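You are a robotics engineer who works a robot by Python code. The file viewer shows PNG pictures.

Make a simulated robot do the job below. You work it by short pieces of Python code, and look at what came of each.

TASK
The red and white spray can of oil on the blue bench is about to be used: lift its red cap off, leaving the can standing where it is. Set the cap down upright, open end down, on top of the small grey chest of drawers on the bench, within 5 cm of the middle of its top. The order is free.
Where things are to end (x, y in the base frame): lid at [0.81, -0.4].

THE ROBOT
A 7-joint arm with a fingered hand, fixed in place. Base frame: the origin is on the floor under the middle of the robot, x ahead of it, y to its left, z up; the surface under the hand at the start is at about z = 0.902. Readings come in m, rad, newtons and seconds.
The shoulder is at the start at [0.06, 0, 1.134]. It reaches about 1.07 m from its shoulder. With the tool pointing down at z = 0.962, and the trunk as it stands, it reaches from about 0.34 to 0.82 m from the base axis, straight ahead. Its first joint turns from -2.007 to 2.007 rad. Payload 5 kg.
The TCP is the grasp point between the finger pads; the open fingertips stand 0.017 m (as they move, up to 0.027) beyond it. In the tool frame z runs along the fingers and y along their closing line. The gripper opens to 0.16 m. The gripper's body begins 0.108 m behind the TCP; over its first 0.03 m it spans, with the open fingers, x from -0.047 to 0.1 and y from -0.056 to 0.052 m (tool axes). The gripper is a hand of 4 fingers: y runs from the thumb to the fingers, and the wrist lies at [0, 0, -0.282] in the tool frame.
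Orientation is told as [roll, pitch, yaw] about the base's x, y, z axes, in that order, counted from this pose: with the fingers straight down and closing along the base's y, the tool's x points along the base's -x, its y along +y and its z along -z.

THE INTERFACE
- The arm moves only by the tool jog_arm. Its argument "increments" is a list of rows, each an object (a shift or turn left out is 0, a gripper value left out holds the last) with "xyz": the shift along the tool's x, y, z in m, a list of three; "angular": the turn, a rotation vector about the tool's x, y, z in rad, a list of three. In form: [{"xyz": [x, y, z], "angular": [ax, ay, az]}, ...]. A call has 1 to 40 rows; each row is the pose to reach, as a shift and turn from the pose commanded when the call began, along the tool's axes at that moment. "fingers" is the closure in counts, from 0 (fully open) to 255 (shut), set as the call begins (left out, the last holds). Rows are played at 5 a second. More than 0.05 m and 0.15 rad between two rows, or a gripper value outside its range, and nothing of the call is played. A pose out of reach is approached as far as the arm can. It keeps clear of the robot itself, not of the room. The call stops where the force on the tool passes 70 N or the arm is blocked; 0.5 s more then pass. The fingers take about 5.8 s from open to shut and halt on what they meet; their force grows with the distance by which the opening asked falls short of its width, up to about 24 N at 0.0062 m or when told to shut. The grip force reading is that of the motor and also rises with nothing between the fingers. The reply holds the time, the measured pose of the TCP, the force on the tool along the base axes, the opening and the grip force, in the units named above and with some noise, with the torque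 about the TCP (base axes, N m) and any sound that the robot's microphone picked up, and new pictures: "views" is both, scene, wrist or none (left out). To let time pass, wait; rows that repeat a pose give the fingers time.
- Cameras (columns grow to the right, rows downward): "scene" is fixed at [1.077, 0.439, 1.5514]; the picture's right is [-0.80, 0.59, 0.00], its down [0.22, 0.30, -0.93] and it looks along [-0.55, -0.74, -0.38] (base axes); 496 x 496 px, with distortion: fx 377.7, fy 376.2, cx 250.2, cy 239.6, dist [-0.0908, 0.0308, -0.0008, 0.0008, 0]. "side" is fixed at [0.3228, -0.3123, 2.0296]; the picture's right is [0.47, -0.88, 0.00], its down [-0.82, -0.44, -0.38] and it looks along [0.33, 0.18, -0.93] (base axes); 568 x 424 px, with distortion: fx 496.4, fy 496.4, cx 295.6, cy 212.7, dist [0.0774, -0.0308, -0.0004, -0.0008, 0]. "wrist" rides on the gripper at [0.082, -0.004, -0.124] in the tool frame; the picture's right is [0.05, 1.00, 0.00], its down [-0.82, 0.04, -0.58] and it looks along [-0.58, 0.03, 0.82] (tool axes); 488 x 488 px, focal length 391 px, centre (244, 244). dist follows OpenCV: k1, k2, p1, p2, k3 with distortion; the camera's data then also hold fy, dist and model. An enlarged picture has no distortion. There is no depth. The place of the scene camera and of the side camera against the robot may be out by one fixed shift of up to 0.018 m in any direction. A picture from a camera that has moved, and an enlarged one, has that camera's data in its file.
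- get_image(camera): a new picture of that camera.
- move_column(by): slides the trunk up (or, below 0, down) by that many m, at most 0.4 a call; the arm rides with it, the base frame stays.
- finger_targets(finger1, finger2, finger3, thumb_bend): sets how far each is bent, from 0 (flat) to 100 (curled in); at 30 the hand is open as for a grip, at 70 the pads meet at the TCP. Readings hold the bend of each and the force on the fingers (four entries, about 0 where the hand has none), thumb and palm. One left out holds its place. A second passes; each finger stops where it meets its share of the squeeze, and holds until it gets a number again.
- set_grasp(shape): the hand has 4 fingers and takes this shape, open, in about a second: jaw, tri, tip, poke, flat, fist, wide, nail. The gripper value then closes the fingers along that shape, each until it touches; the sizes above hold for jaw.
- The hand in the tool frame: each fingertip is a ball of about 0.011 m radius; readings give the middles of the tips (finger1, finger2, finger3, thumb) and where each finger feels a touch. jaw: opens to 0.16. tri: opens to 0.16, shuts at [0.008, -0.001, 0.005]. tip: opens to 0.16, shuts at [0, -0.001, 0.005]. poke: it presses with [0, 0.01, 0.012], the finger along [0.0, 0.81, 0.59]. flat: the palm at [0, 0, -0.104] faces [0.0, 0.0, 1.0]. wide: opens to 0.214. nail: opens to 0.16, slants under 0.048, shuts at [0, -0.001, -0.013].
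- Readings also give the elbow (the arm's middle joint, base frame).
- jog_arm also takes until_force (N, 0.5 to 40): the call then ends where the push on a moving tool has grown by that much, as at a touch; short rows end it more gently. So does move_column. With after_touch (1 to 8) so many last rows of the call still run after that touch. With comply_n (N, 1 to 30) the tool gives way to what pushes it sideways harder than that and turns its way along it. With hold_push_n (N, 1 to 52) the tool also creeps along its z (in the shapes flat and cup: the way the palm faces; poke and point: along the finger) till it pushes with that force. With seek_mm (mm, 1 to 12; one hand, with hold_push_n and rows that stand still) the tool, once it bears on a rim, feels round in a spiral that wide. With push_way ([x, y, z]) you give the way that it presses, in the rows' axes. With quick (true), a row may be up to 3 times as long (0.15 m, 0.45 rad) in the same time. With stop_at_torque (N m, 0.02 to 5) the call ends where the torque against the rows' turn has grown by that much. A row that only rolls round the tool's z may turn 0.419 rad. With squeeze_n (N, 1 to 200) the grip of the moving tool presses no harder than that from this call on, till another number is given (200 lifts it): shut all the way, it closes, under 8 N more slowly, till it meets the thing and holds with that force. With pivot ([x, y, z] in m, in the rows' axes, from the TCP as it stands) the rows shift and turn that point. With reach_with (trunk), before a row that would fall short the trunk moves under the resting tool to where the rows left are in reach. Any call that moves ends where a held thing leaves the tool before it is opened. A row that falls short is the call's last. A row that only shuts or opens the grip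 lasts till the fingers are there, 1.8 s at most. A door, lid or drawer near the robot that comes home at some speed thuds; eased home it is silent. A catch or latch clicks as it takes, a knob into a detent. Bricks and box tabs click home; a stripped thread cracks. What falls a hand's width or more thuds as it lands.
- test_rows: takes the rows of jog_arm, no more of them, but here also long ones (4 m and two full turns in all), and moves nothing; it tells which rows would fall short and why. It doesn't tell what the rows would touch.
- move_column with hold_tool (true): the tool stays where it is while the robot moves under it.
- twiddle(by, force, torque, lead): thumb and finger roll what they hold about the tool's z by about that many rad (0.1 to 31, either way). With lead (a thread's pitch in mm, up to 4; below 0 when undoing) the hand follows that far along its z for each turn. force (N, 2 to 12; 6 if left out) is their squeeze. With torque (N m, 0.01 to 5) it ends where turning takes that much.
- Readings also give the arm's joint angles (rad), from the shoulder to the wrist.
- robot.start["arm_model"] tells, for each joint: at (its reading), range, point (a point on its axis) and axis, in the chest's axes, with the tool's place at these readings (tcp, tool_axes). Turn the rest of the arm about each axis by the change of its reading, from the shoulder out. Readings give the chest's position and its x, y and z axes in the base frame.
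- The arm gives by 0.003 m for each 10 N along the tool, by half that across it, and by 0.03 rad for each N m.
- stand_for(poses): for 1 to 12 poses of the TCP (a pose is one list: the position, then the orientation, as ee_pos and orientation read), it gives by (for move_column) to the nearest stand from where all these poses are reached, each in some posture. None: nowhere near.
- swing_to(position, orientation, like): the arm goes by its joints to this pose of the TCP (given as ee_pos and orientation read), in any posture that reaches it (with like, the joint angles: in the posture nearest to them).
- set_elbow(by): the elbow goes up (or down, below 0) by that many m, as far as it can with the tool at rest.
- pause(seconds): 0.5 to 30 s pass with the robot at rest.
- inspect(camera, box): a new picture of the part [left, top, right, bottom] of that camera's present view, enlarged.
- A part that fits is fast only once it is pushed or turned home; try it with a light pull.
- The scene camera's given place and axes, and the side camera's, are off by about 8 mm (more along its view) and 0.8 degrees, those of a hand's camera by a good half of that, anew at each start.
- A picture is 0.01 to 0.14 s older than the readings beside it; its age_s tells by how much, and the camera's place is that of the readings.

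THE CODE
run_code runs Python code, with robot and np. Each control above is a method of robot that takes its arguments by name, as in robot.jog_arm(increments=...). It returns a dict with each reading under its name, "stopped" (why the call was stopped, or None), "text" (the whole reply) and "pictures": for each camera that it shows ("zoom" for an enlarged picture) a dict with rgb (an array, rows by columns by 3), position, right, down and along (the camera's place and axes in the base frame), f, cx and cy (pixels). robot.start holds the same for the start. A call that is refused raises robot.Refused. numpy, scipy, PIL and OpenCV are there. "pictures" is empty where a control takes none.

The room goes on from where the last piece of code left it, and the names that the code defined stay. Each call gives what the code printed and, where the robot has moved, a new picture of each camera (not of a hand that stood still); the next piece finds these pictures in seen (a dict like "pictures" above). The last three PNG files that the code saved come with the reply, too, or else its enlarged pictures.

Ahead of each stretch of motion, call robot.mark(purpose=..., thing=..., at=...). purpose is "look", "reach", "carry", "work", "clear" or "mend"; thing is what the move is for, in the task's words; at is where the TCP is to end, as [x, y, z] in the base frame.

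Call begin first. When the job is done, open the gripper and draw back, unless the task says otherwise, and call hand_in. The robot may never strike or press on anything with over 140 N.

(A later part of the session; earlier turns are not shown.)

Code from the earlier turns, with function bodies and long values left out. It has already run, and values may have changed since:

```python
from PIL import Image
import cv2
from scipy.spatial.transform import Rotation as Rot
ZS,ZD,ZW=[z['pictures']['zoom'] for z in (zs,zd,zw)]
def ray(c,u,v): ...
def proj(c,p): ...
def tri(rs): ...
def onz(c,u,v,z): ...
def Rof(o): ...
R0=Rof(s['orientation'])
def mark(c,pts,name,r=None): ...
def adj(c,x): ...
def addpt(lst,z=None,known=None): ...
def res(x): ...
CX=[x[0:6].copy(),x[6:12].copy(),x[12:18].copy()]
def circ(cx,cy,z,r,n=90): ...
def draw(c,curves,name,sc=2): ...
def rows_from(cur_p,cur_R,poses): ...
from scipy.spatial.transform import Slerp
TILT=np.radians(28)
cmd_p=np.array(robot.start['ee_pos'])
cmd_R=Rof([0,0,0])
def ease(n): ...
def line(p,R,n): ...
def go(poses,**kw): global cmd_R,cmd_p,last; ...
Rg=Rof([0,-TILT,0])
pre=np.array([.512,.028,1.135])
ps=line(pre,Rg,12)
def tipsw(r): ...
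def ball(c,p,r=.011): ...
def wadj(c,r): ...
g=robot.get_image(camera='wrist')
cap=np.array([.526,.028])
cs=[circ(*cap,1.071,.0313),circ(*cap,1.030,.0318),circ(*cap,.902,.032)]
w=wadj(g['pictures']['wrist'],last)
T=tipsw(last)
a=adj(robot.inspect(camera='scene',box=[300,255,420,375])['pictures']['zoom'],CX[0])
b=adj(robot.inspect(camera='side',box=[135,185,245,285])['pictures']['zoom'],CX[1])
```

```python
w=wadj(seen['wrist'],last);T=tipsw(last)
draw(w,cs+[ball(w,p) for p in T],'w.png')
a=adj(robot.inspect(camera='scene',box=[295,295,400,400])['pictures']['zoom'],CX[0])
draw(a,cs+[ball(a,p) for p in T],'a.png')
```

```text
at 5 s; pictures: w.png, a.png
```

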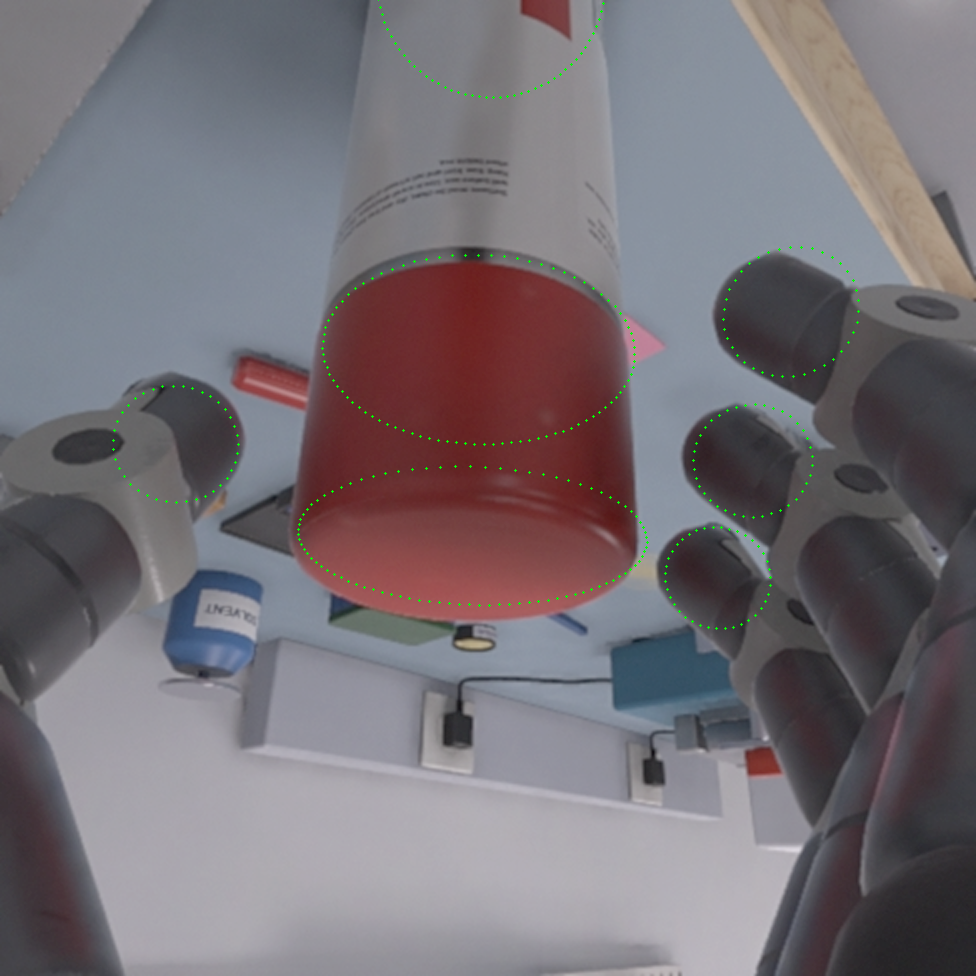

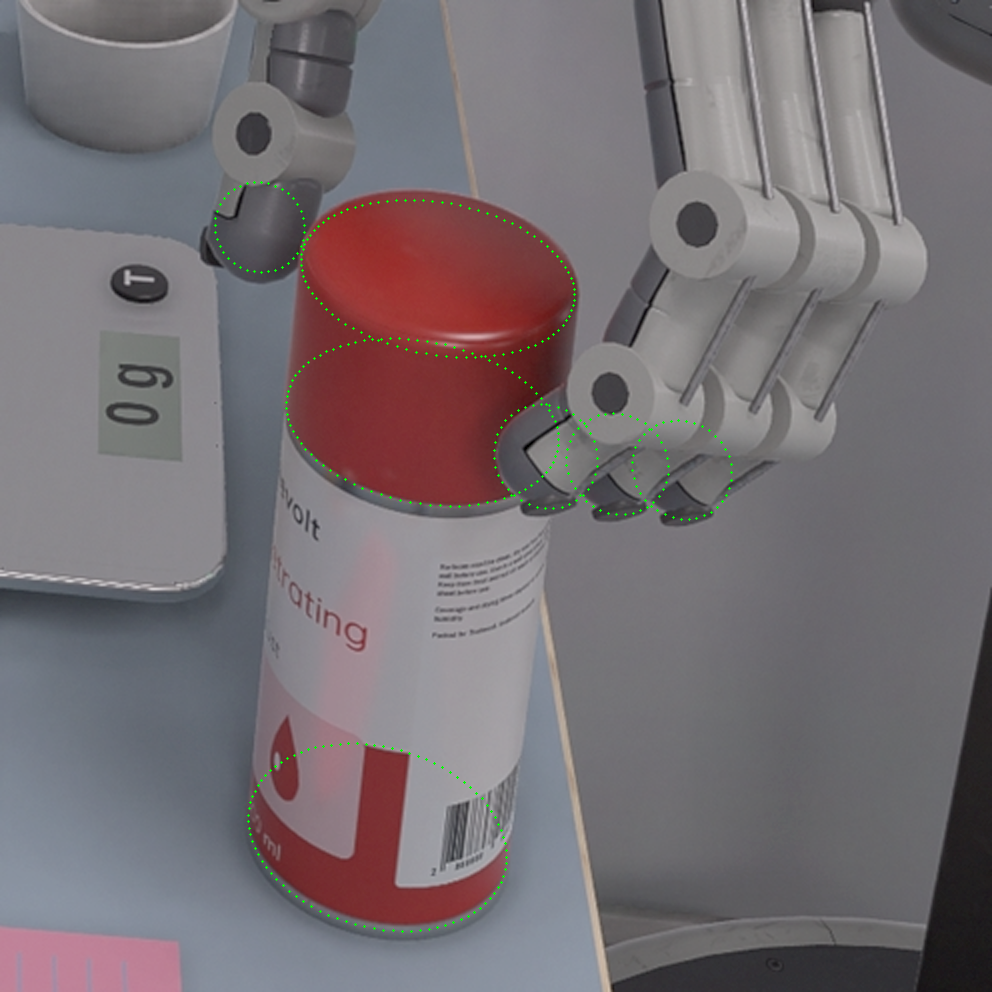

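```python
pg=np.array([.5225,.028,1.0577])
robot.mark(purpose='reach',thing='red cap of the spray can',at=[.523,.0275,1.0577])
go([(pg,Rg)]*5,fingers=255,squeeze_n=7)
```

```text
time_s: 6.0
ee_pos: [0.5238, 0.0267, 1.058]
orientation: [0.001, -0.486, -0.003]
ft_force: [-0.6, -0.6, -0.6]
mean force: [-0.24, 0.27, 0.17]
ft_torque: [0.02, 0.02, -0.03]
opening: 0.0597
finger_force: 0.0
shape: jaw
bend: [57.0, 53.0, 57.0, 54.0]
finger forces: [0.0, 0.4, 0.1, 0.0, 0.1, 0.1]
fingertips: [[0.0308, 0.0363, 0.0061], [-0.0004, 0.0437, 0.0063], [-0.0306, 0.0363, 0.0063], [0.0004, -0.044, 0.0042]]
touch: [-, [-0.0009, 0.0335, 0.0069], -, -]
joint angles: [-0.045, -0.098, 0.035, 2.347, -0.204, 0.473, -1.539]
elbow: [0.062, 0.0009, 1.5218]
joints allow a turn about the tool's z of: [5.236, -1.571]
trunk travel left (down, up): [-0.743, 0.247]
chest position: [0.0003, 0.0, 1.1355]
chest axes: [[1.0, 0.0, 0.0], [0.0, 1.0, -0.0001], [0.0, 0.0001, 1.0]]
tips [[ 0.4995  0.0631  1.0383]
 [ 0.5272  0.0704  1.0527]
 [ 0.5539  0.0629  1.0668]
 [ 0.5253 -0.0173  1.0541]]
at 6 s; pictures: scene, wrist, side
```

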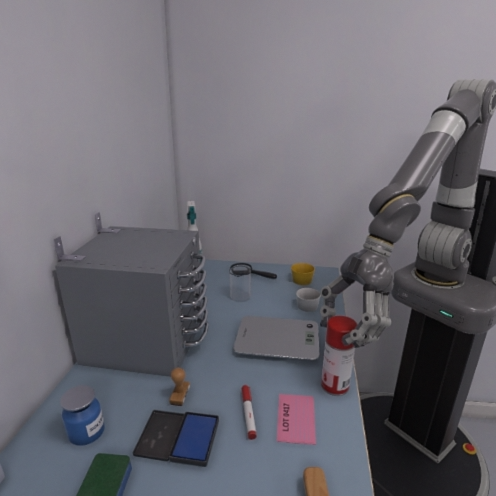

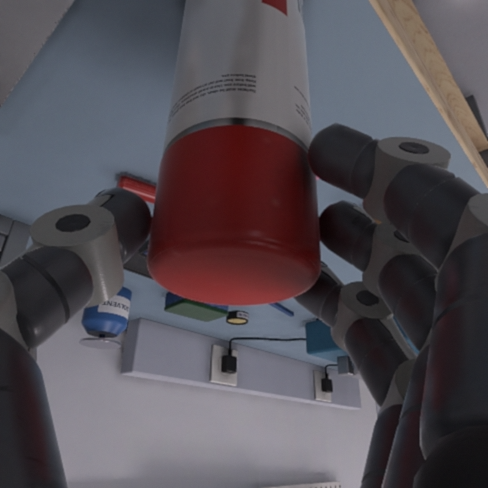

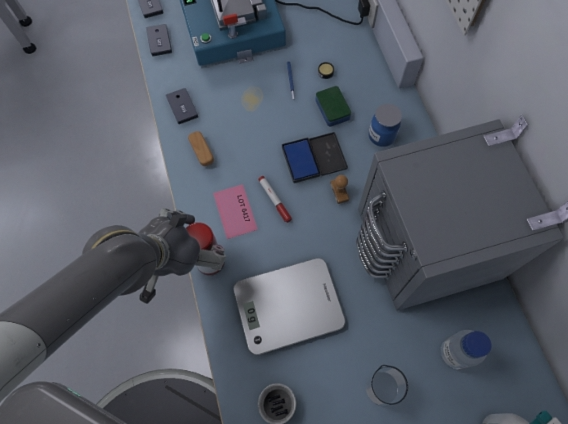

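```python
last=robot.pause(seconds=0.8);print(last['text'])
```

```text
time_s: 6.8
ee_pos: [0.5239, 0.0269, 1.0579]
orientation: [0.001, -0.486, -0.003]
ft_force: [-0.2, 1.0, 0.6]
mean force: [0.09, 0.48, 0.27]
ft_torque: [0.01, 0.04, 0.02]
opening: 0.0557
finger_force: 6.5
shape: jaw
bend: [59.0, 54.0, 59.0, 55.0]
finger forces: [1.7, 1.7, 1.8, 0.0, 4.9, 0.0]
fingertips: [[0.0296, 0.0331, 0.0055], [-0.0007, 0.0429, 0.0059], [-0.0304, 0.0324, 0.0064], [-0.0003, -0.0422, 0.0037]]
touch: [[0.0257, 0.0251, 0.008], [-0.0009, 0.0344, 0.0066], [-0.0266, 0.0248, 0.0043], [0.0001, -0.0312, 0.0034]]
joint angles: [-0.045, -0.096, 0.035, 2.347, -0.204, 0.473, -1.539]
elbow: [0.062, 0.0009, 1.5218]
trunk travel left (down, up): [-0.743, 0.247]
chest position: [0.0004, 0.0001, 1.1355]
chest axes: [[1.0, 0.0, -0.0001], [0.0, 1.0, -0.0001], [0.0001, 0.0001, 1.0]]
at 7 s; pictures: scene, wrist, side
```

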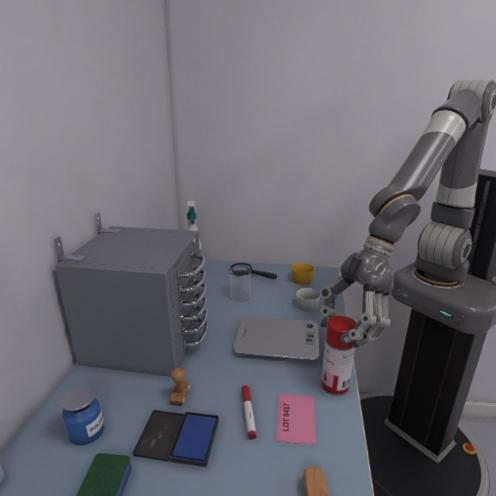

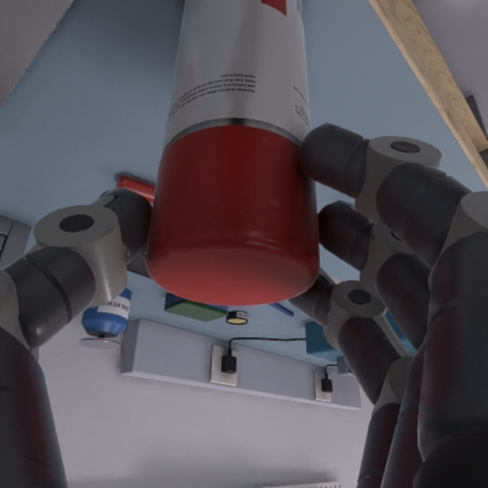

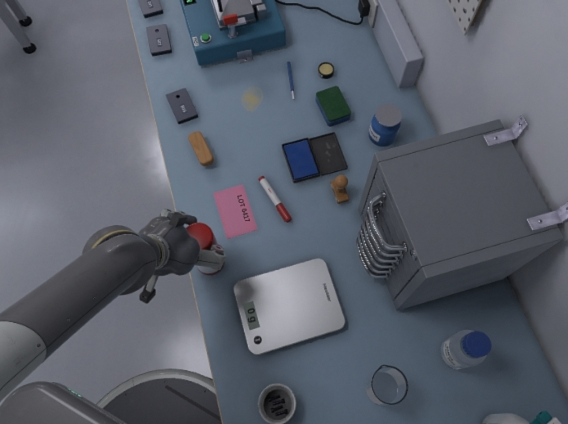

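```python
W_grip=seen['wrist'];r_grip=last
robot.mark(purpose='work',thing='red cap: lift it off the can',at=[.524,.027,1.07])
go(line(pg+[0,0,.012],Rg,6))
z=robot.inspect(camera='scene',box=[290,305,390,405])
```

```text
time_s: 8.2
ee_pos: [0.5248, 0.0262, 1.071]
orientation: [0.001, -0.486, -0.003]
ft_force: [-0.3, -0.7, -3.1]
ft_torque: [-0.01, 0.02, -0.02]
opening: 0.0552
finger_force: 7.6
shape: jaw
bend: [59.0, 54.0, 59.0, 55.0]
finger forces: [2.2, 1.9, 1.6, 0.0, 5.9, 0.0]
fingertips: [[0.0296, 0.0331, 0.0055], [-0.0007, 0.0429, 0.0059], [-0.0302, 0.0314, 0.0059], [-0.0003, -0.0422, 0.0037]]
touch: [[0.0254, 0.0247, 0.0079], [-0.0009, 0.0336, 0.0069], [-0.0253, 0.0246, 0.0038], [0.0019, -0.0317, 0.0051]]
joint angles: [-0.047, -0.115, 0.031, 2.327, -0.208, 0.517, -1.56]
elbow: [0.0568, 0.0003, 1.5207]
joints allow a turn about the tool's z of: [5.236, -1.571]
trunk travel left (down, up): [-0.743, 0.247]
chest position: [0.0007, 0.0, 1.1355]
chest axes: [[1.0, 0.0, -0.0004], [0.0, 1.0, -0.0001], [0.0004, 0.0001, 1.0]]
tips [[ 0.5013  0.0594  1.0523]
 [ 0.5283  0.0691  1.0661]
 [ 0.5543  0.0575  1.0799]
 [ 0.5267 -0.016   1.0678]]
at 8 s; pictures: scene, wrist, side, 036_zoom.png
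```

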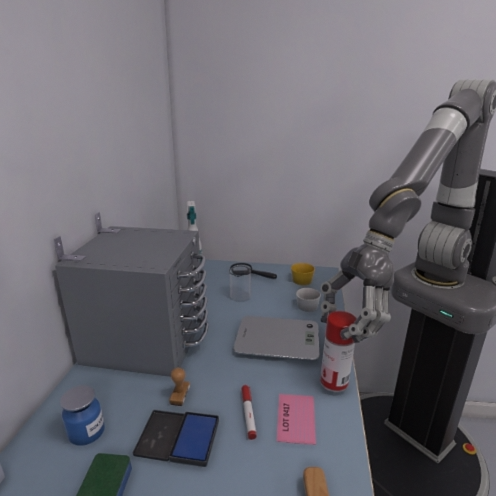

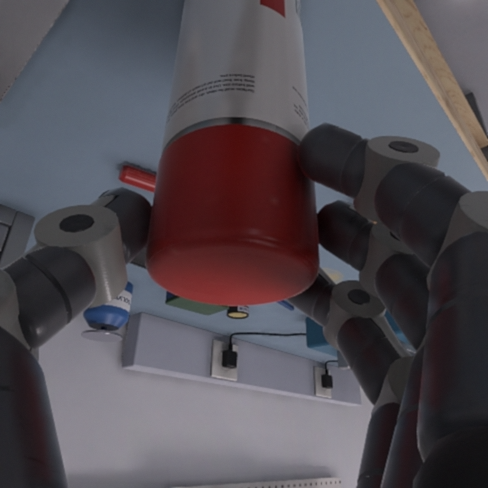

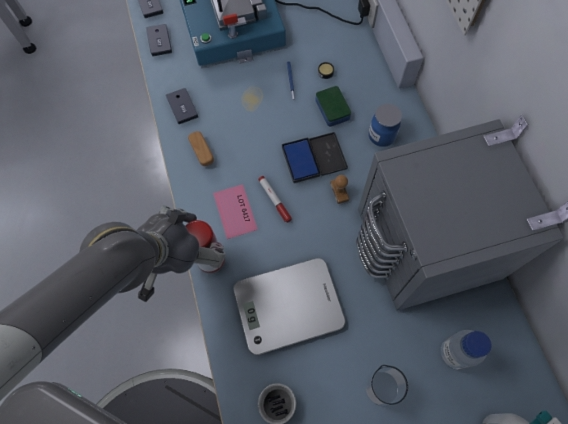

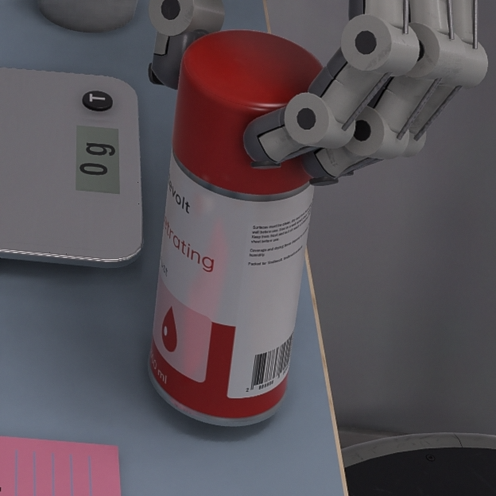

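```python
W_up=seen['wrist']
z1=robot.inspect(camera='wrist',box=[150,60,330,240])['pictures']['zoom']
last=robot.pause(seconds=1.0);print(last['text'])
z2=robot.inspect(camera='wrist',box=[150,60,330,240])['pictures']['zoom']
for im in (W_grip,W_up):
    print(im['rgb'][112:132,232].tolist())
for im in (z1,z2):
    print(im['rgb'][150:185:2,225].tolist())
```

```text
time_s: 9.2
ee_pos: [0.5246, 0.0261, 1.071]
orientation: [0.001, -0.486, -0.003]
ft_force: [0.5, 0.1, -3.7]
mean force: [0.2, -0.39, -2.99]
ft_torque: [-0.03, -0.02, 0.0]
opening: 0.0552
finger_force: 6.9
shape: jaw
bend: [59.0, 54.0, 59.0, 55.0]
finger forces: [2.0, 1.7, 1.8, 0.1, 5.8, 0.1]
fingertips: [[0.0296, 0.0331, 0.0055], [-0.0007, 0.0429, 0.0059], [-0.0302, 0.0314, 0.0059], [-0.0003, -0.0422, 0.0037]]
touch: [[0.0268, 0.0251, 0.0091], [-0.0011, 0.0343, 0.0071], [-0.0249, 0.0248, 0.0037], [0.0013, -0.0314, 0.0035]]
joint angles: [-0.047, -0.115, 0.031, 2.328, -0.208, 0.517, -1.56]
elbow: [0.0568, 0.0003, 1.5207]
trunk travel left (down, up): [-0.743, 0.247]
chest position: [0.0005, 0.0, 1.1355]
chest axes: [[1.0, 0.0, -0.0002], [0.0, 1.0, -0.0001], [0.0002, 0.0001, 1.0]]
[[89, 87, 89], [90, 87, 89], [90, 87, 88], [92, 89, 90], [91, 88, 89], [72, 69, 70], [41, 38, 39], [25, 24, 25], [28, 27, 28], [29, 29, 30], [31, 29, 30], [35, 27, 28], [50, 29, 29], [63, 23, 24], [70, 17, 17], [74, 14, 15], [77, 17, 17], [76, 15, 15], [75, 14, 14], [77, 16, 16]]
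[[87, 83, 85], [86, 83, 84], [86, 83, 85], [88, 85, 87], [78, 75, 77], [44, 42, 43], [24, 22, 23], [26, 24, 24], [26, 24, 25], [27, 25, 25], [31, 24, 24], [43, 24, 23], [59, 22, 22], [66, 17, 16], [71, 15, 14], [72, 15, 14], [72, 14, 14], [72, 13, 14], [74, 14, 15], [74, 13, 14]]
[[99, 96, 98], [102, 97, 99], [55, 50, 51], [23, 21, 23], [25, 23, 24], [25, 25, 25], [27, 25, 26], [27, 26, 27], [27, 26, 27], [27, 25, 27], [29, 27, 29], [36, 24, 25], [72, 23, 22], [82, 13, 13], [85, 15, 14], [87, 15, 14], [87, 15, 15], [87, 15, 14]]
[[89, 85, 87], [92, 87, 88], [47, 42, 43], [19, 18, 19], [21, 19, 21], [21, 19, 21], [22, 21, 22], [22, 22, 23], [24, 22, 23], [25, 23, 24], [25, 23, 24], [31, 22, 22], [64, 19, 19], [75, 12, 11], [75, 11, 10], [78, 12, 12], [76, 10, 9], [76, 11, 10]]
at 9 s; pictures: scene, wrist, side, 038_zoom.png, 040_zoom.png
```

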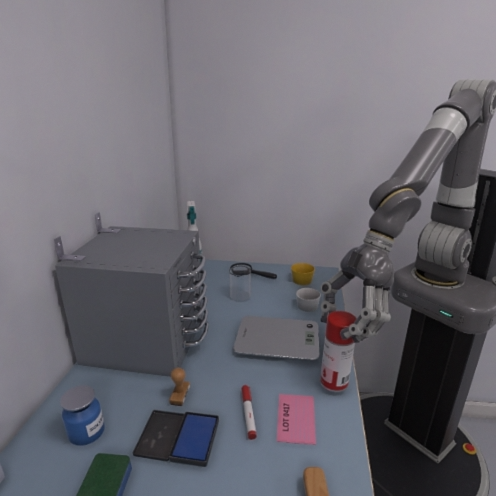

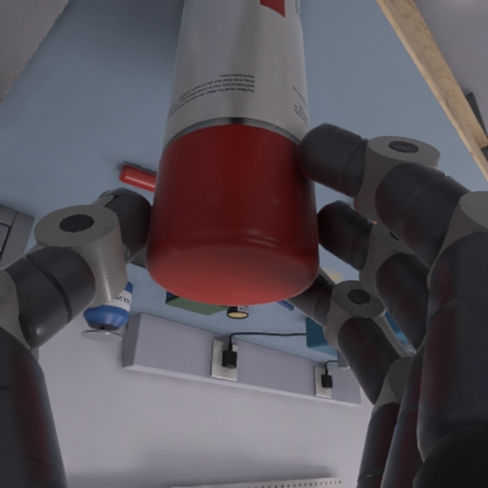

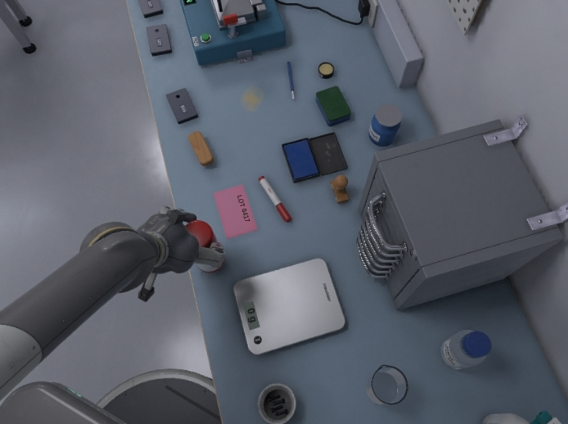

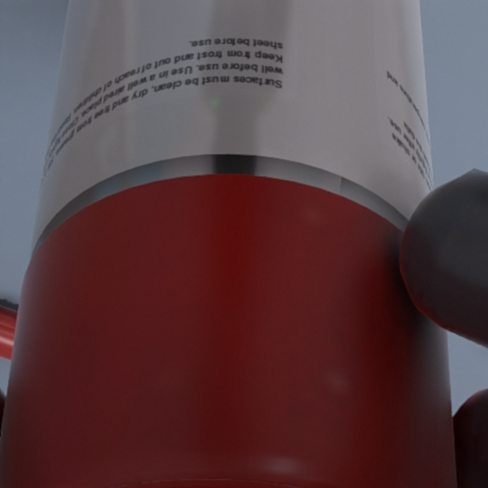

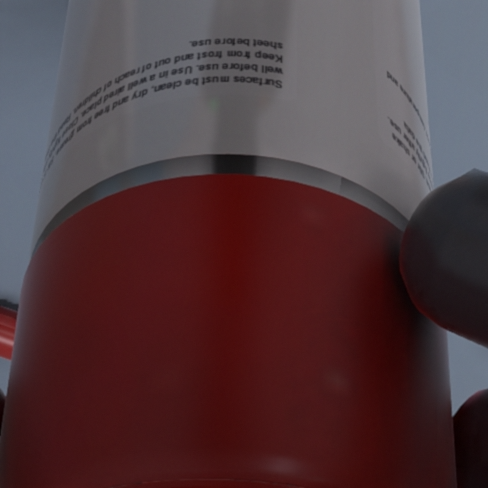

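```python
def bright(c,name,g=.55):
    im=cv2.resize(np.ascontiguousarray(c['rgb']),None,fx=2,fy=2,interpolation=cv2.INTER_CUBIC)
    Image.fromarray((255*(im/255.)**g).astype(np.uint8)).save(name)
bright(robot.inspect(camera='wrist',box=[90,160,200,270])['pictures']['zoom'],'a.png')
bright(robot.inspect(camera='wrist',box=[250,100,420,270])['pictures']['zoom'],'b.png')
bright(robot.inspect(camera='scene',box=[305,305,385,385])['pictures']['zoom'],'c.png')
```

```text
at 9 s; pictures: a.png, b.png, c.png
```

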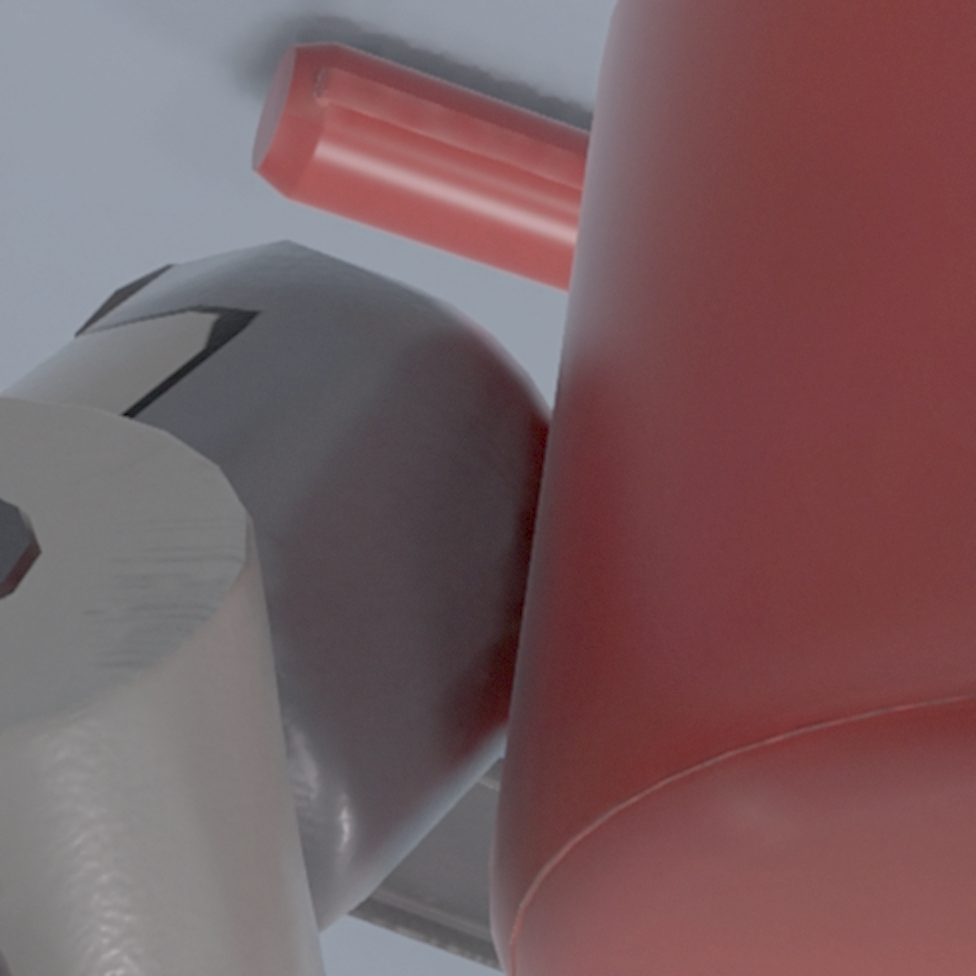

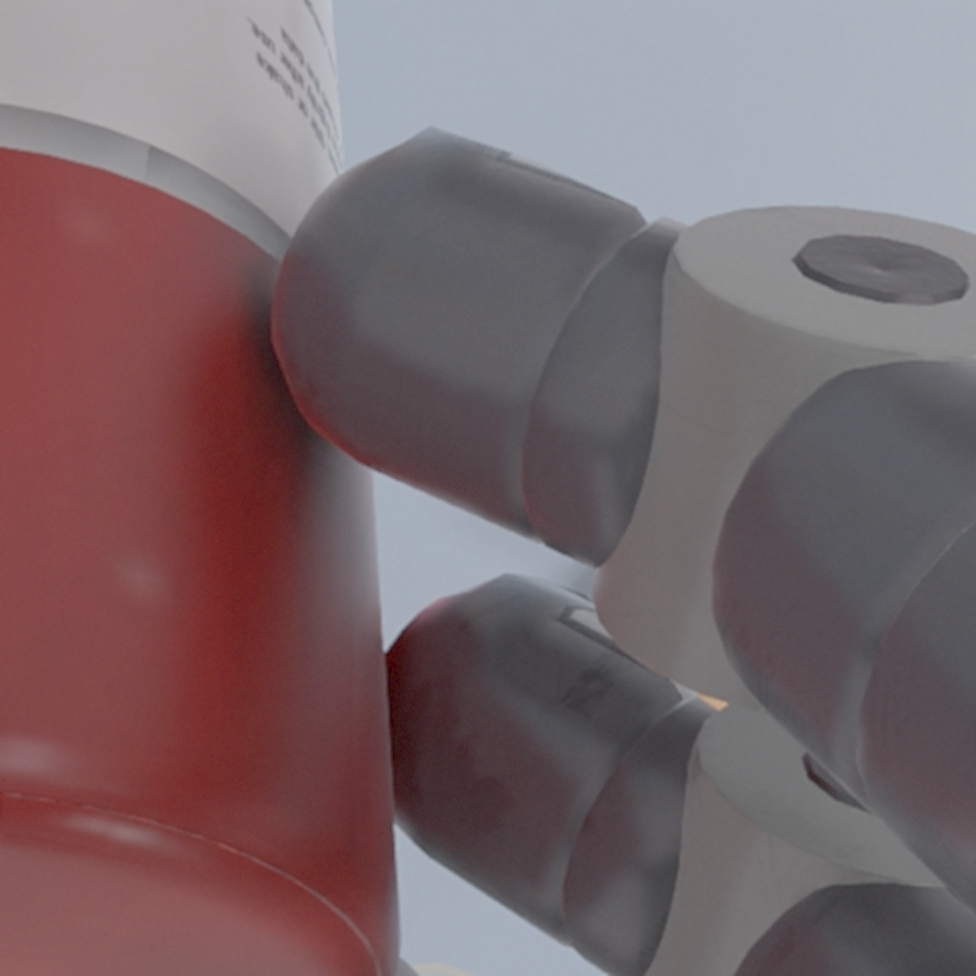

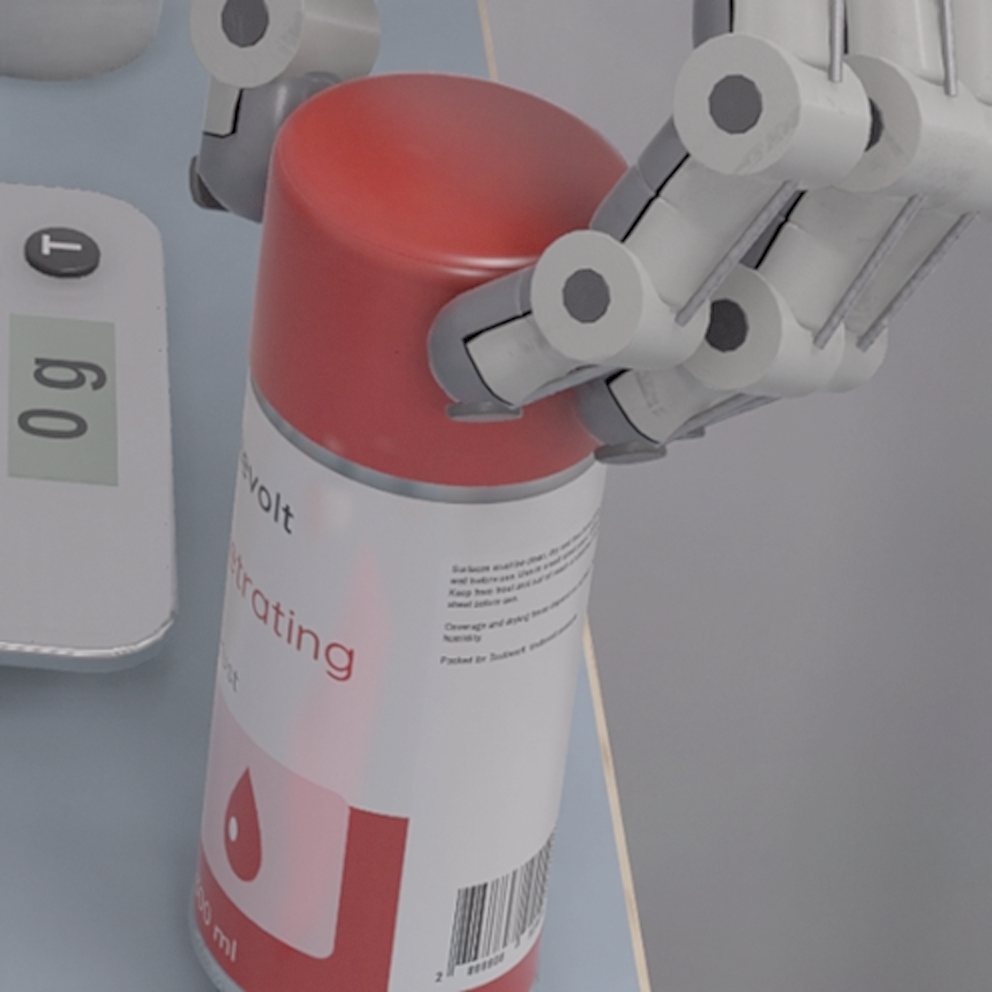

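```python
robot.mark(purpose='mend',thing='spray can: back down to its spot, squeeze the cap to free it',at=[.524,.027,1.061])
go(line(pg+[0,0,.003],Rg,5))
go([(cmd_p,Rg)]*4,fingers=255,squeeze_n=20)
z2=robot.inspect(camera='wrist',box=[150,60,330,240])['pictures']['zoom']
z=robot.inspect(camera='scene',box=[290,305,390,405])
```

```text
time_s: 10.3
ee_pos: [0.5228, 0.0269, 1.0602]
orientation: [0.001, -0.486, -0.003]
ft_force: [-0.5, 0.2, -2.6]
ft_torque: [0.0, -0.02, 0.03]
opening: 0.0552
finger_force: 6.9
shape: jaw
bend: [59.0, 54.0, 59.0, 55.0]
finger forces: [2.0, 1.8, 1.7, 0.0, 5.8, 0.0]
fingertips: [[0.0296, 0.0331, 0.0055], [-0.0007, 0.0429, 0.0059], [-0.0302, 0.0314, 0.0059], [-0.0003, -0.0422, 0.0037]]
touch: [[0.0262, 0.0252, 0.0093], [-0.0006, 0.0346, 0.0068], [-0.0253, 0.0257, 0.0038], [0.0011, -0.0322, 0.0038]]
joint angles: [-0.045, -0.099, 0.033, 2.34, -0.206, 0.485, -1.545]
elbow: [0.0587, 0.0008, 1.5271]
joints allow a turn about the tool's z of: [5.236, -1.571]
trunk travel left (down, up): [-0.743, 0.247]
chest position: [0.0006, 0.0, 1.1355]
chest axes: [[1.0, 0.0, -0.0002], [0.0, 1.0, -0.0001], [0.0002, 0.0001, 1.0]]
tips [[ 0.4993  0.0601  1.0415]
 [ 0.5263  0.0698  1.0553]
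 [ 0.5523  0.0582  1.0691]
 [ 0.5247 -0.0153  1.057 ]]
time_s: 11.2
ee_pos: [0.5229, 0.0269, 1.0603]
orientation: [0.001, -0.486, -0.003]
ft_force: [0.3, -0.6, -2.3]
mean force: [0.1, -0.25, -3.07]
ft_torque: [0.0, 0.0, 0.03]
opening: 0.0534
finger_force: 20.5
shape: jaw
bend: [59.0, 54.0, 60.0, 55.0]
finger forces: [5.6, 6.0, 6.3, 0.1, 18.8, 0.0]
fingertips: [[0.0301, 0.0316, 0.007], [0.0, 0.0412, 0.006], [-0.0306, 0.0307, 0.0055], [0.0004, -0.0417, 0.0047]]
touch: [[0.0265, 0.0256, 0.0096], [-0.001, 0.034, 0.0071], [-0.0251, 0.0246, 0.0042], [0.0012, -0.0317, 0.0044]]
joint angles: [-0.045, -0.099, 0.033, 2.34, -0.206, 0.485, -1.545]
elbow: [0.0587, 0.0008, 1.5271]
joints allow a turn about the tool's z of: [5.236, -1.571]
trunk travel left (down, up): [-0.743, 0.247]
chest position: [0.0005, 0.0, 1.1355]
chest axes: [[1.0, 0.0, -0.0002], [0.0, 1.0, -0.0001], [0.0002, 0.0001, 1.0]]
tips [[ 0.4996  0.0586  1.0401]
 [ 0.5258  0.0681  1.055 ]
 [ 0.5526  0.0575  1.0698]
 [ 0.5246 -0.0148  1.0559]]
at 11 s; pictures: scene, wrist, side, 047_zoom.png, 048_zoom.png
```

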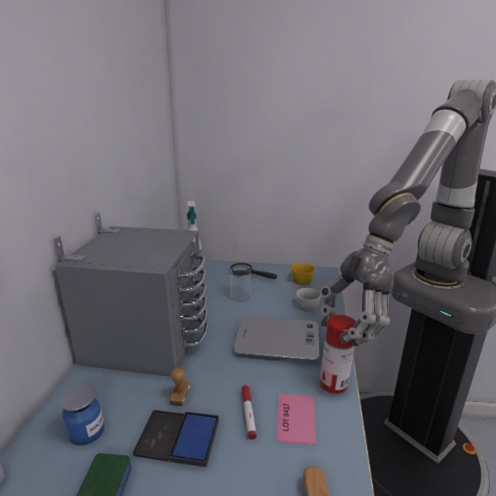

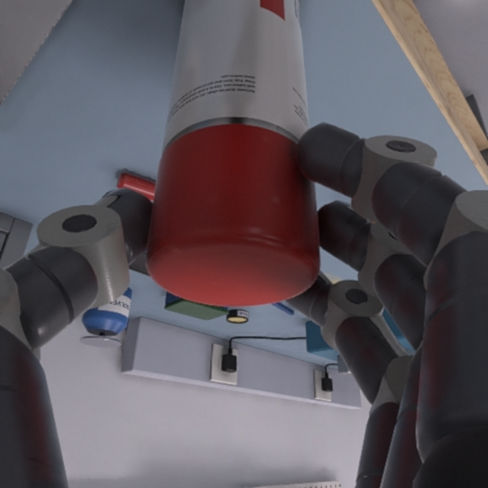

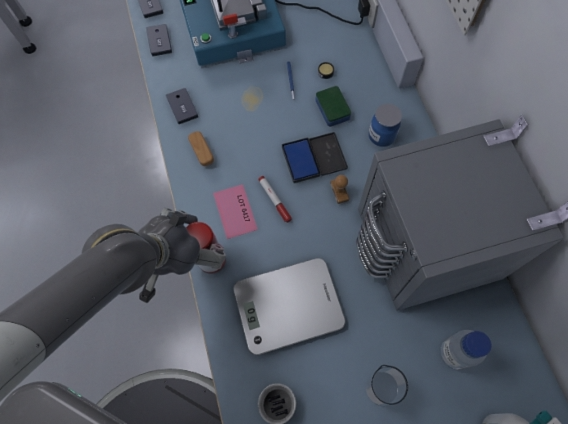

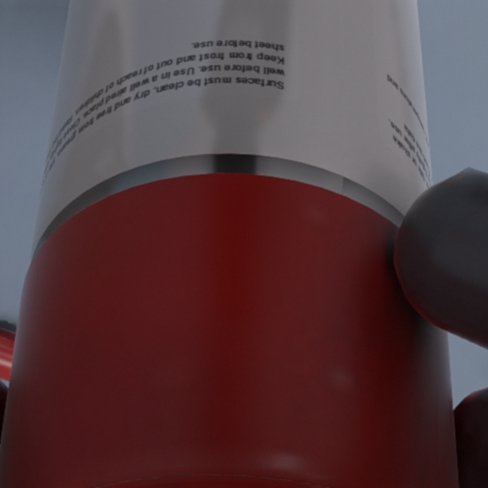

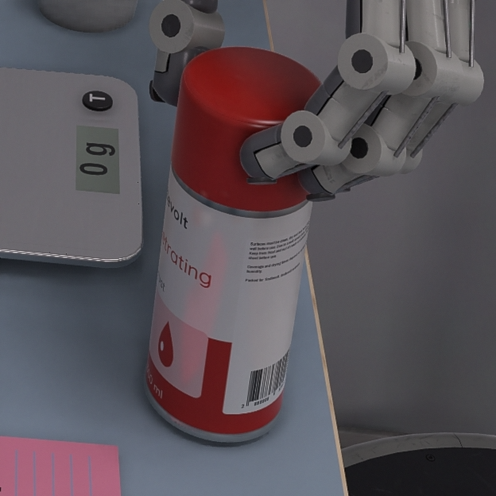

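```python
robot.mark(purpose='mend',thing='red cap: ease the grip so the can settles on the bench',at=[.523,.027,1.060])
go([(cmd_p,Rg)]*5,fingers=255,squeeze_n=2.5)
z2=robot.inspect(camera='wrist',box=[150,60,330,240])['pictures']['zoom']
z=robot.inspect(camera='scene',box=[290,305,390,405])
```

```text
time_s: 12.3
ee_pos: [0.5229, 0.0269, 1.0603]
orientation: [0.001, -0.486, -0.003]
ft_force: [-0.1, -0.2, -3.4]
mean force: [0.07, 0.03, -3.19]
ft_torque: [0.01, 0.01, 0.01]
opening: 0.0548
finger_force: 3.6
shape: jaw
bend: [59.0, 54.0, 59.0, 55.0]
finger forces: [1.9, 1.3, 1.5, 0.0, 4.0, 0.1]
fingertips: [[0.0301, 0.0316, 0.007], [0.0, 0.0412, 0.006], [-0.03, 0.0313, 0.007], [0.0001, -0.0435, 0.0053]]
touch: [[0.0264, 0.0251, 0.0093], [-0.0013, 0.0329, 0.0069], [-0.0247, 0.026, 0.0044], [0.0006, -0.0332, 0.0043]]
joint angles: [-0.045, -0.099, 0.033, 2.34, -0.206, 0.485, -1.545]
elbow: [0.0587, 0.0008, 1.5271]
joints allow a turn about the tool's z of: [5.236, -1.571]
trunk travel left (down, up): [-0.743, 0.247]
chest position: [0.0005, 0.0, 1.1355]
chest axes: [[1.0, 0.0, -0.0002], [0.0, 1.0, -0.0001], [0.0002, 0.0001, 1.0]]
tips [[ 0.4996  0.0586  1.0401]
 [ 0.5258  0.0681  1.055 ]
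 [ 0.5528  0.0581  1.0682]
 [ 0.5252 -0.0166  1.0555]]
at 12 s; pictures: scene, wrist, side, 051_zoom.png, 052_zoom.png
```

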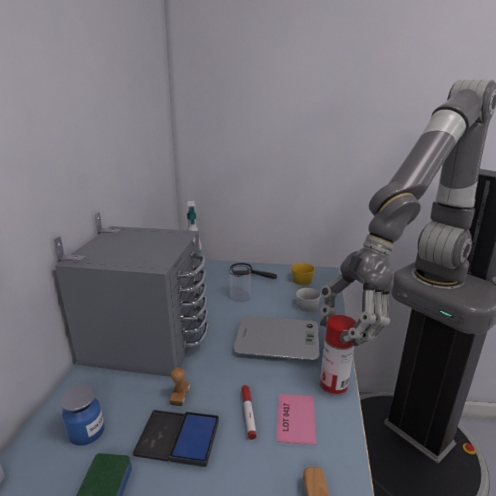

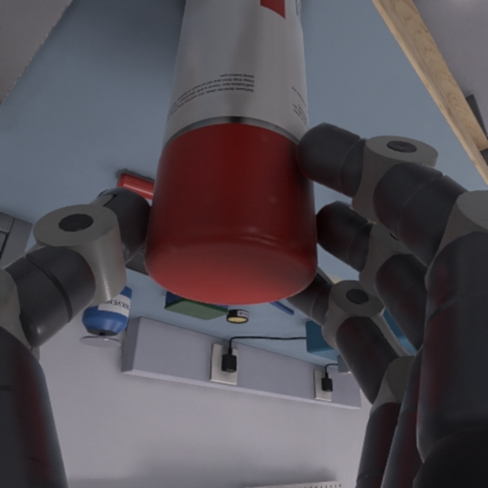

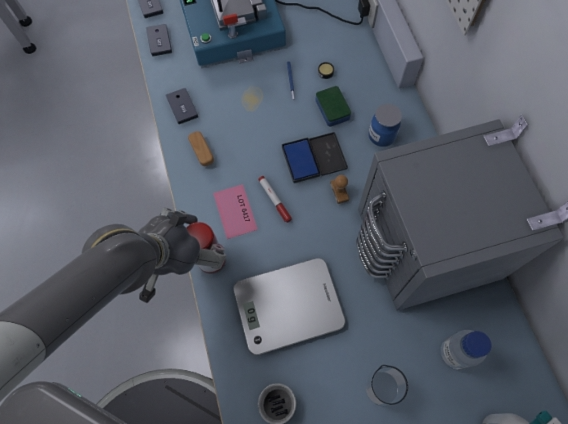

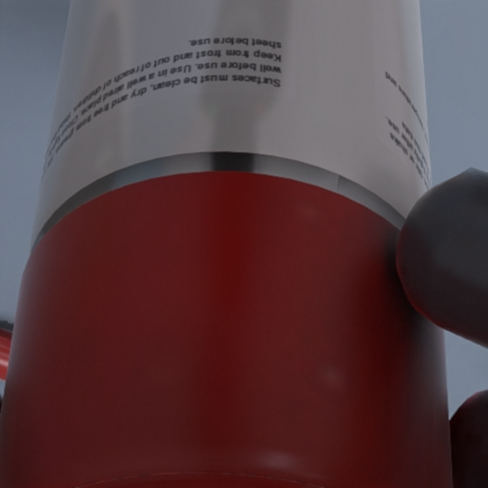

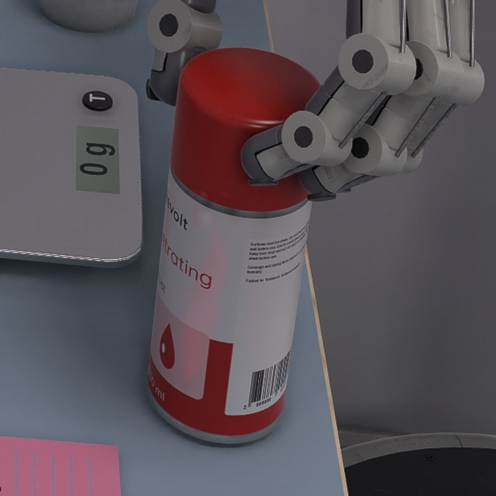

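```python
robot.mark(purpose='mend',thing='spray can: stand it on the bench again',at=[.526,.026,1.056])
go(line(pg+[.003,-.001,-.0015],Rg,3))
go([(cmd_p,Rg)]*4,fingers=255,squeeze_n=24)
z=robot.inspect(camera='scene',box=[290,305,390,405])
a=adj(z['pictures']['zoom'],CX[0]);draw(a,cs,'a.png')
b=adj(robot.inspect(camera='side',box=[165,210,245,290])['pictures']['zoom'],CX[1]);draw(b,cs,'b.png')
bb=adj(ZD,CX[1]);print('edge',onz(bb,134,0,.902),onz(bb,226,420,.902),'scale',onz(bb,445,383,.92))
```

```text
time_s: 13.3
ee_pos: [0.526, 0.0261, 1.058]
orientation: [0.003, -0.486, -0.003]
ft_force: [1.1, 0.5, 2.6]
ft_torque: [0.09, 0.03, -0.01]
opening: 0.0547
finger_force: 2.5
shape: jaw
bend: [59.0, 54.0, 59.0, 55.0]
finger forces: [2.0, 1.4, 1.9, 0.1, 3.6, 0.0]
fingertips: [[0.0295, 0.0329, 0.0074], [0.0, 0.0434, 0.0052], [-0.03, 0.0313, 0.007], [-0.0007, -0.0429, 0.0035]]
touch: [[0.0263, 0.0255, 0.0095], [-0.0008, 0.0321, 0.0072], [-0.0262, 0.0255, 0.0039], [0.0001, -0.0324, 0.0042]]
joint angles: [-0.045, -0.091, 0.03, 2.339, -0.197, 0.475, -1.552]
elbow: [0.0607, 0.0002, 1.5225]
joints allow a turn about the tool's z of: [4.712, -1.571]
trunk travel left (down, up): [-0.743, 0.247]
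chest position: [0.0003, 0.0001, 1.1356]
chest axes: [[1.0, 0.0, 0.0], [0.0, 1.0, -0.0002], [0.0, 0.0002, 1.0]]
tips [[ 0.5034  0.0591  1.0378]
 [ 0.5285  0.0695  1.0535]
 [ 0.5558  0.0573  1.0659]
 [ 0.5282 -0.0168  1.0551]]
time_s: 14.1
ee_pos: [0.5255, 0.0258, 1.0576]
orientation: [0.003, -0.486, -0.003]
ft_force: [0.7, -0.1, 1.6]
mean force: [1.09, 1.19, 2.57]
ft_torque: [0.08, 0.03, -0.02]
opening: 0.0528
finger_force: 23.1
shape: jaw
bend: [59.0, 55.0, 60.0, 55.0]
finger forces: [7.1, 7.6, 7.9, 0.1, 21.7, 0.1]
fingertips: [[0.0299, 0.0314, 0.0054], [-0.0002, 0.0412, 0.0051], [-0.0299, 0.0314, 0.0058], [0.0006, -0.041, 0.004]]
touch: [[0.0263, 0.0263, 0.0093], [-0.0016, 0.0342, 0.0073], [-0.0262, 0.0249, 0.0038], [0.0008, -0.0324, 0.0035]]
joint angles: [-0.045, -0.091, 0.028, 2.339, -0.195, 0.475, -1.553]
elbow: [0.0607, 0.0002, 1.5225]
joints allow a turn about the tool's z of: [4.712, -1.571]
trunk travel left (down, up): [-0.743, 0.247]
chest position: [0.0003, 0.0, 1.1355]
chest axes: [[1.0, 0.0, 0.0], [0.0, 1.0, -0.0001], [0.0, 0.0001, 1.0]]
tips [[ 0.5016  0.0573  1.0389]
 [ 0.5281  0.067   1.0533]
 [ 0.5547  0.0571  1.0665]
 [ 0.5268 -0.0152  1.0537]]
edge [0.5976707  0.17047538 0.902     ] [0.4517494  0.02534243 0.902     ] scale [ 0.50824637 -0.0536075   0.92      ]
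at 14 s; pictures: scene, wrist, side, a.png, b.png
```

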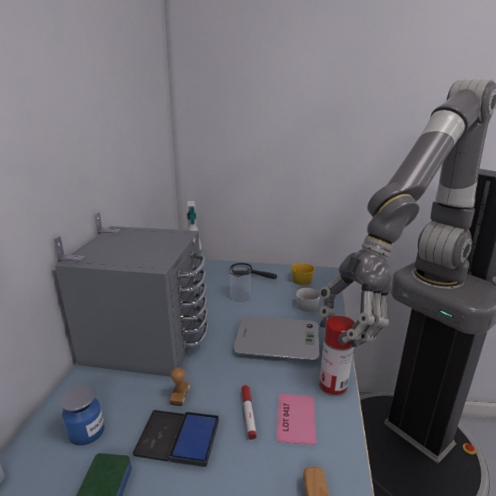

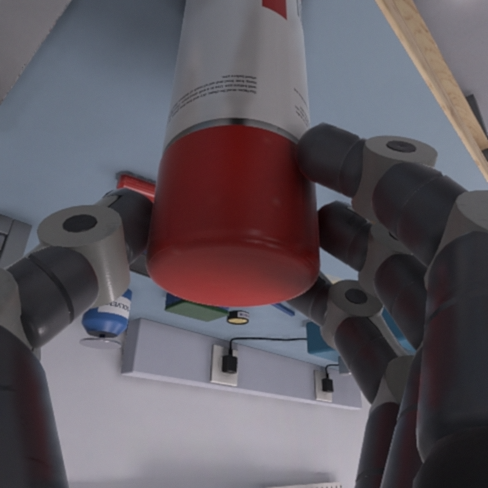

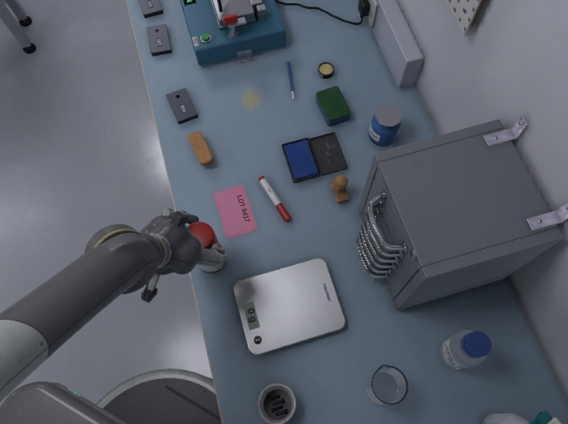

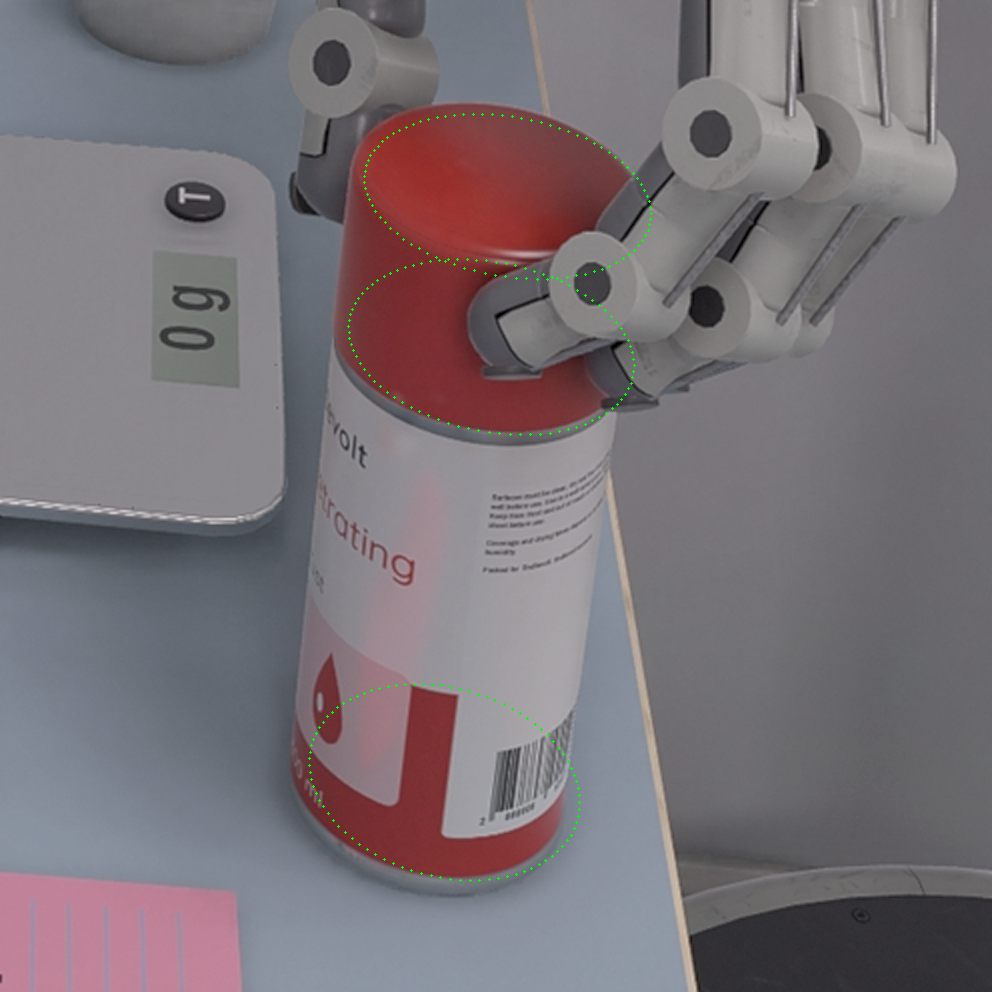

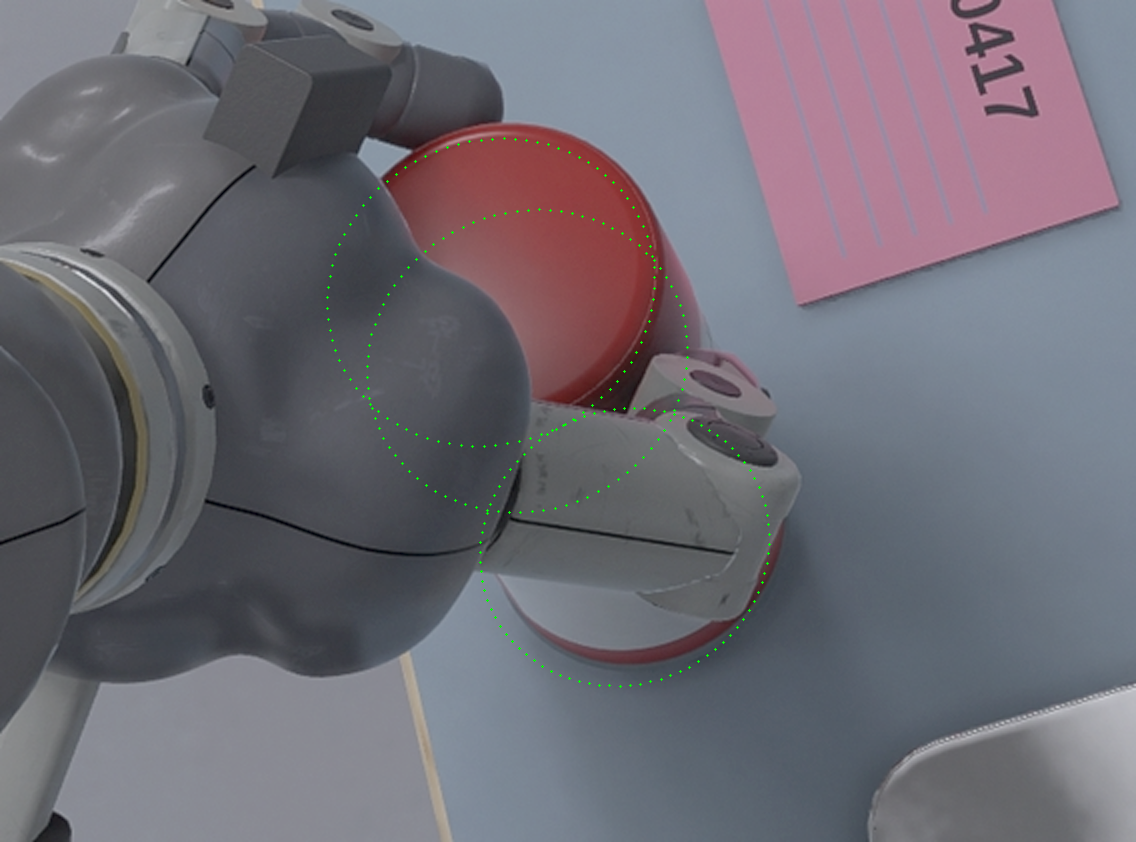

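```python
p_set=cmd_p.copy()
seam=p_set+np.array([.004,0,-.027])
def tilted(rv,dp=(0,0,0),piv=None):
    piv=seam if piv is None else piv
    M=Rot.from_rotvec(rv).as_matrix()
    return piv+M@(p_set-piv)+np.array(dp),M@Rg
p,R=tilted([-.09,0,0])
robot.mark(purpose='work',thing='red cap: rock it loose',at=p.tolist())
go(line(p,R,6)+[(p,R)]*2)
z2=robot.inspect(camera='wrist',box=[150,60,330,240])['pictures']['zoom']
z=robot.inspect(camera='scene',box=[290,305,390,405])
```

```text
time_s: 15.8
ee_pos: [0.5271, 0.0305, 1.06]
orientation: [-0.089, -0.488, 0.046]
ft_force: [-1.3, 2.6, 2.3]
mean force: [-0.27, 1.77, 3.47]
ft_torque: [0.41, 0.06, 0.0]
opening: 0.0531
finger_force: 24.6
shape: jaw
bend: [59.0, 55.0, 60.0, 55.0]
finger forces: [8.4, 8.0, 7.9, 0.0, 22.1, 0.0]
fingertips: [[0.0299, 0.0314, 0.0054], [-0.0002, 0.0412, 0.0051], [-0.0299, 0.0314, 0.0058], [-0.0002, -0.0417, 0.0042]]
touch: [[0.0268, 0.0257, 0.0091], [-0.0013, 0.0335, 0.0063], [-0.0262, 0.0241, 0.0037], [0.0011, -0.0322, 0.0037]]
joint angles: [-0.026, -0.084, 0.115, 2.332, -0.428, 0.501, -1.335]
elbow: [0.0629, 0.0027, 1.5211]
joints allow a turn about the tool's z of: [4.887, -1.745]
trunk travel left (down, up): [-0.743, 0.247]
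chest position: [0.0002, 0.0001, 1.1355]
chest axes: [[1.0, 0.0, 0.0001], [0.0, 1.0, -0.0002], [-0.0001, 0.0002, 1.0]]
tips [[ 0.5031  0.0602  1.0388]
 [ 0.5295  0.0712  1.0524]
 [ 0.5561  0.0626  1.0665]
 [ 0.5294 -0.0113  1.0597]]
at 16 s; pictures: scene, wrist, side, 060_zoom.png, 061_zoom.png
```

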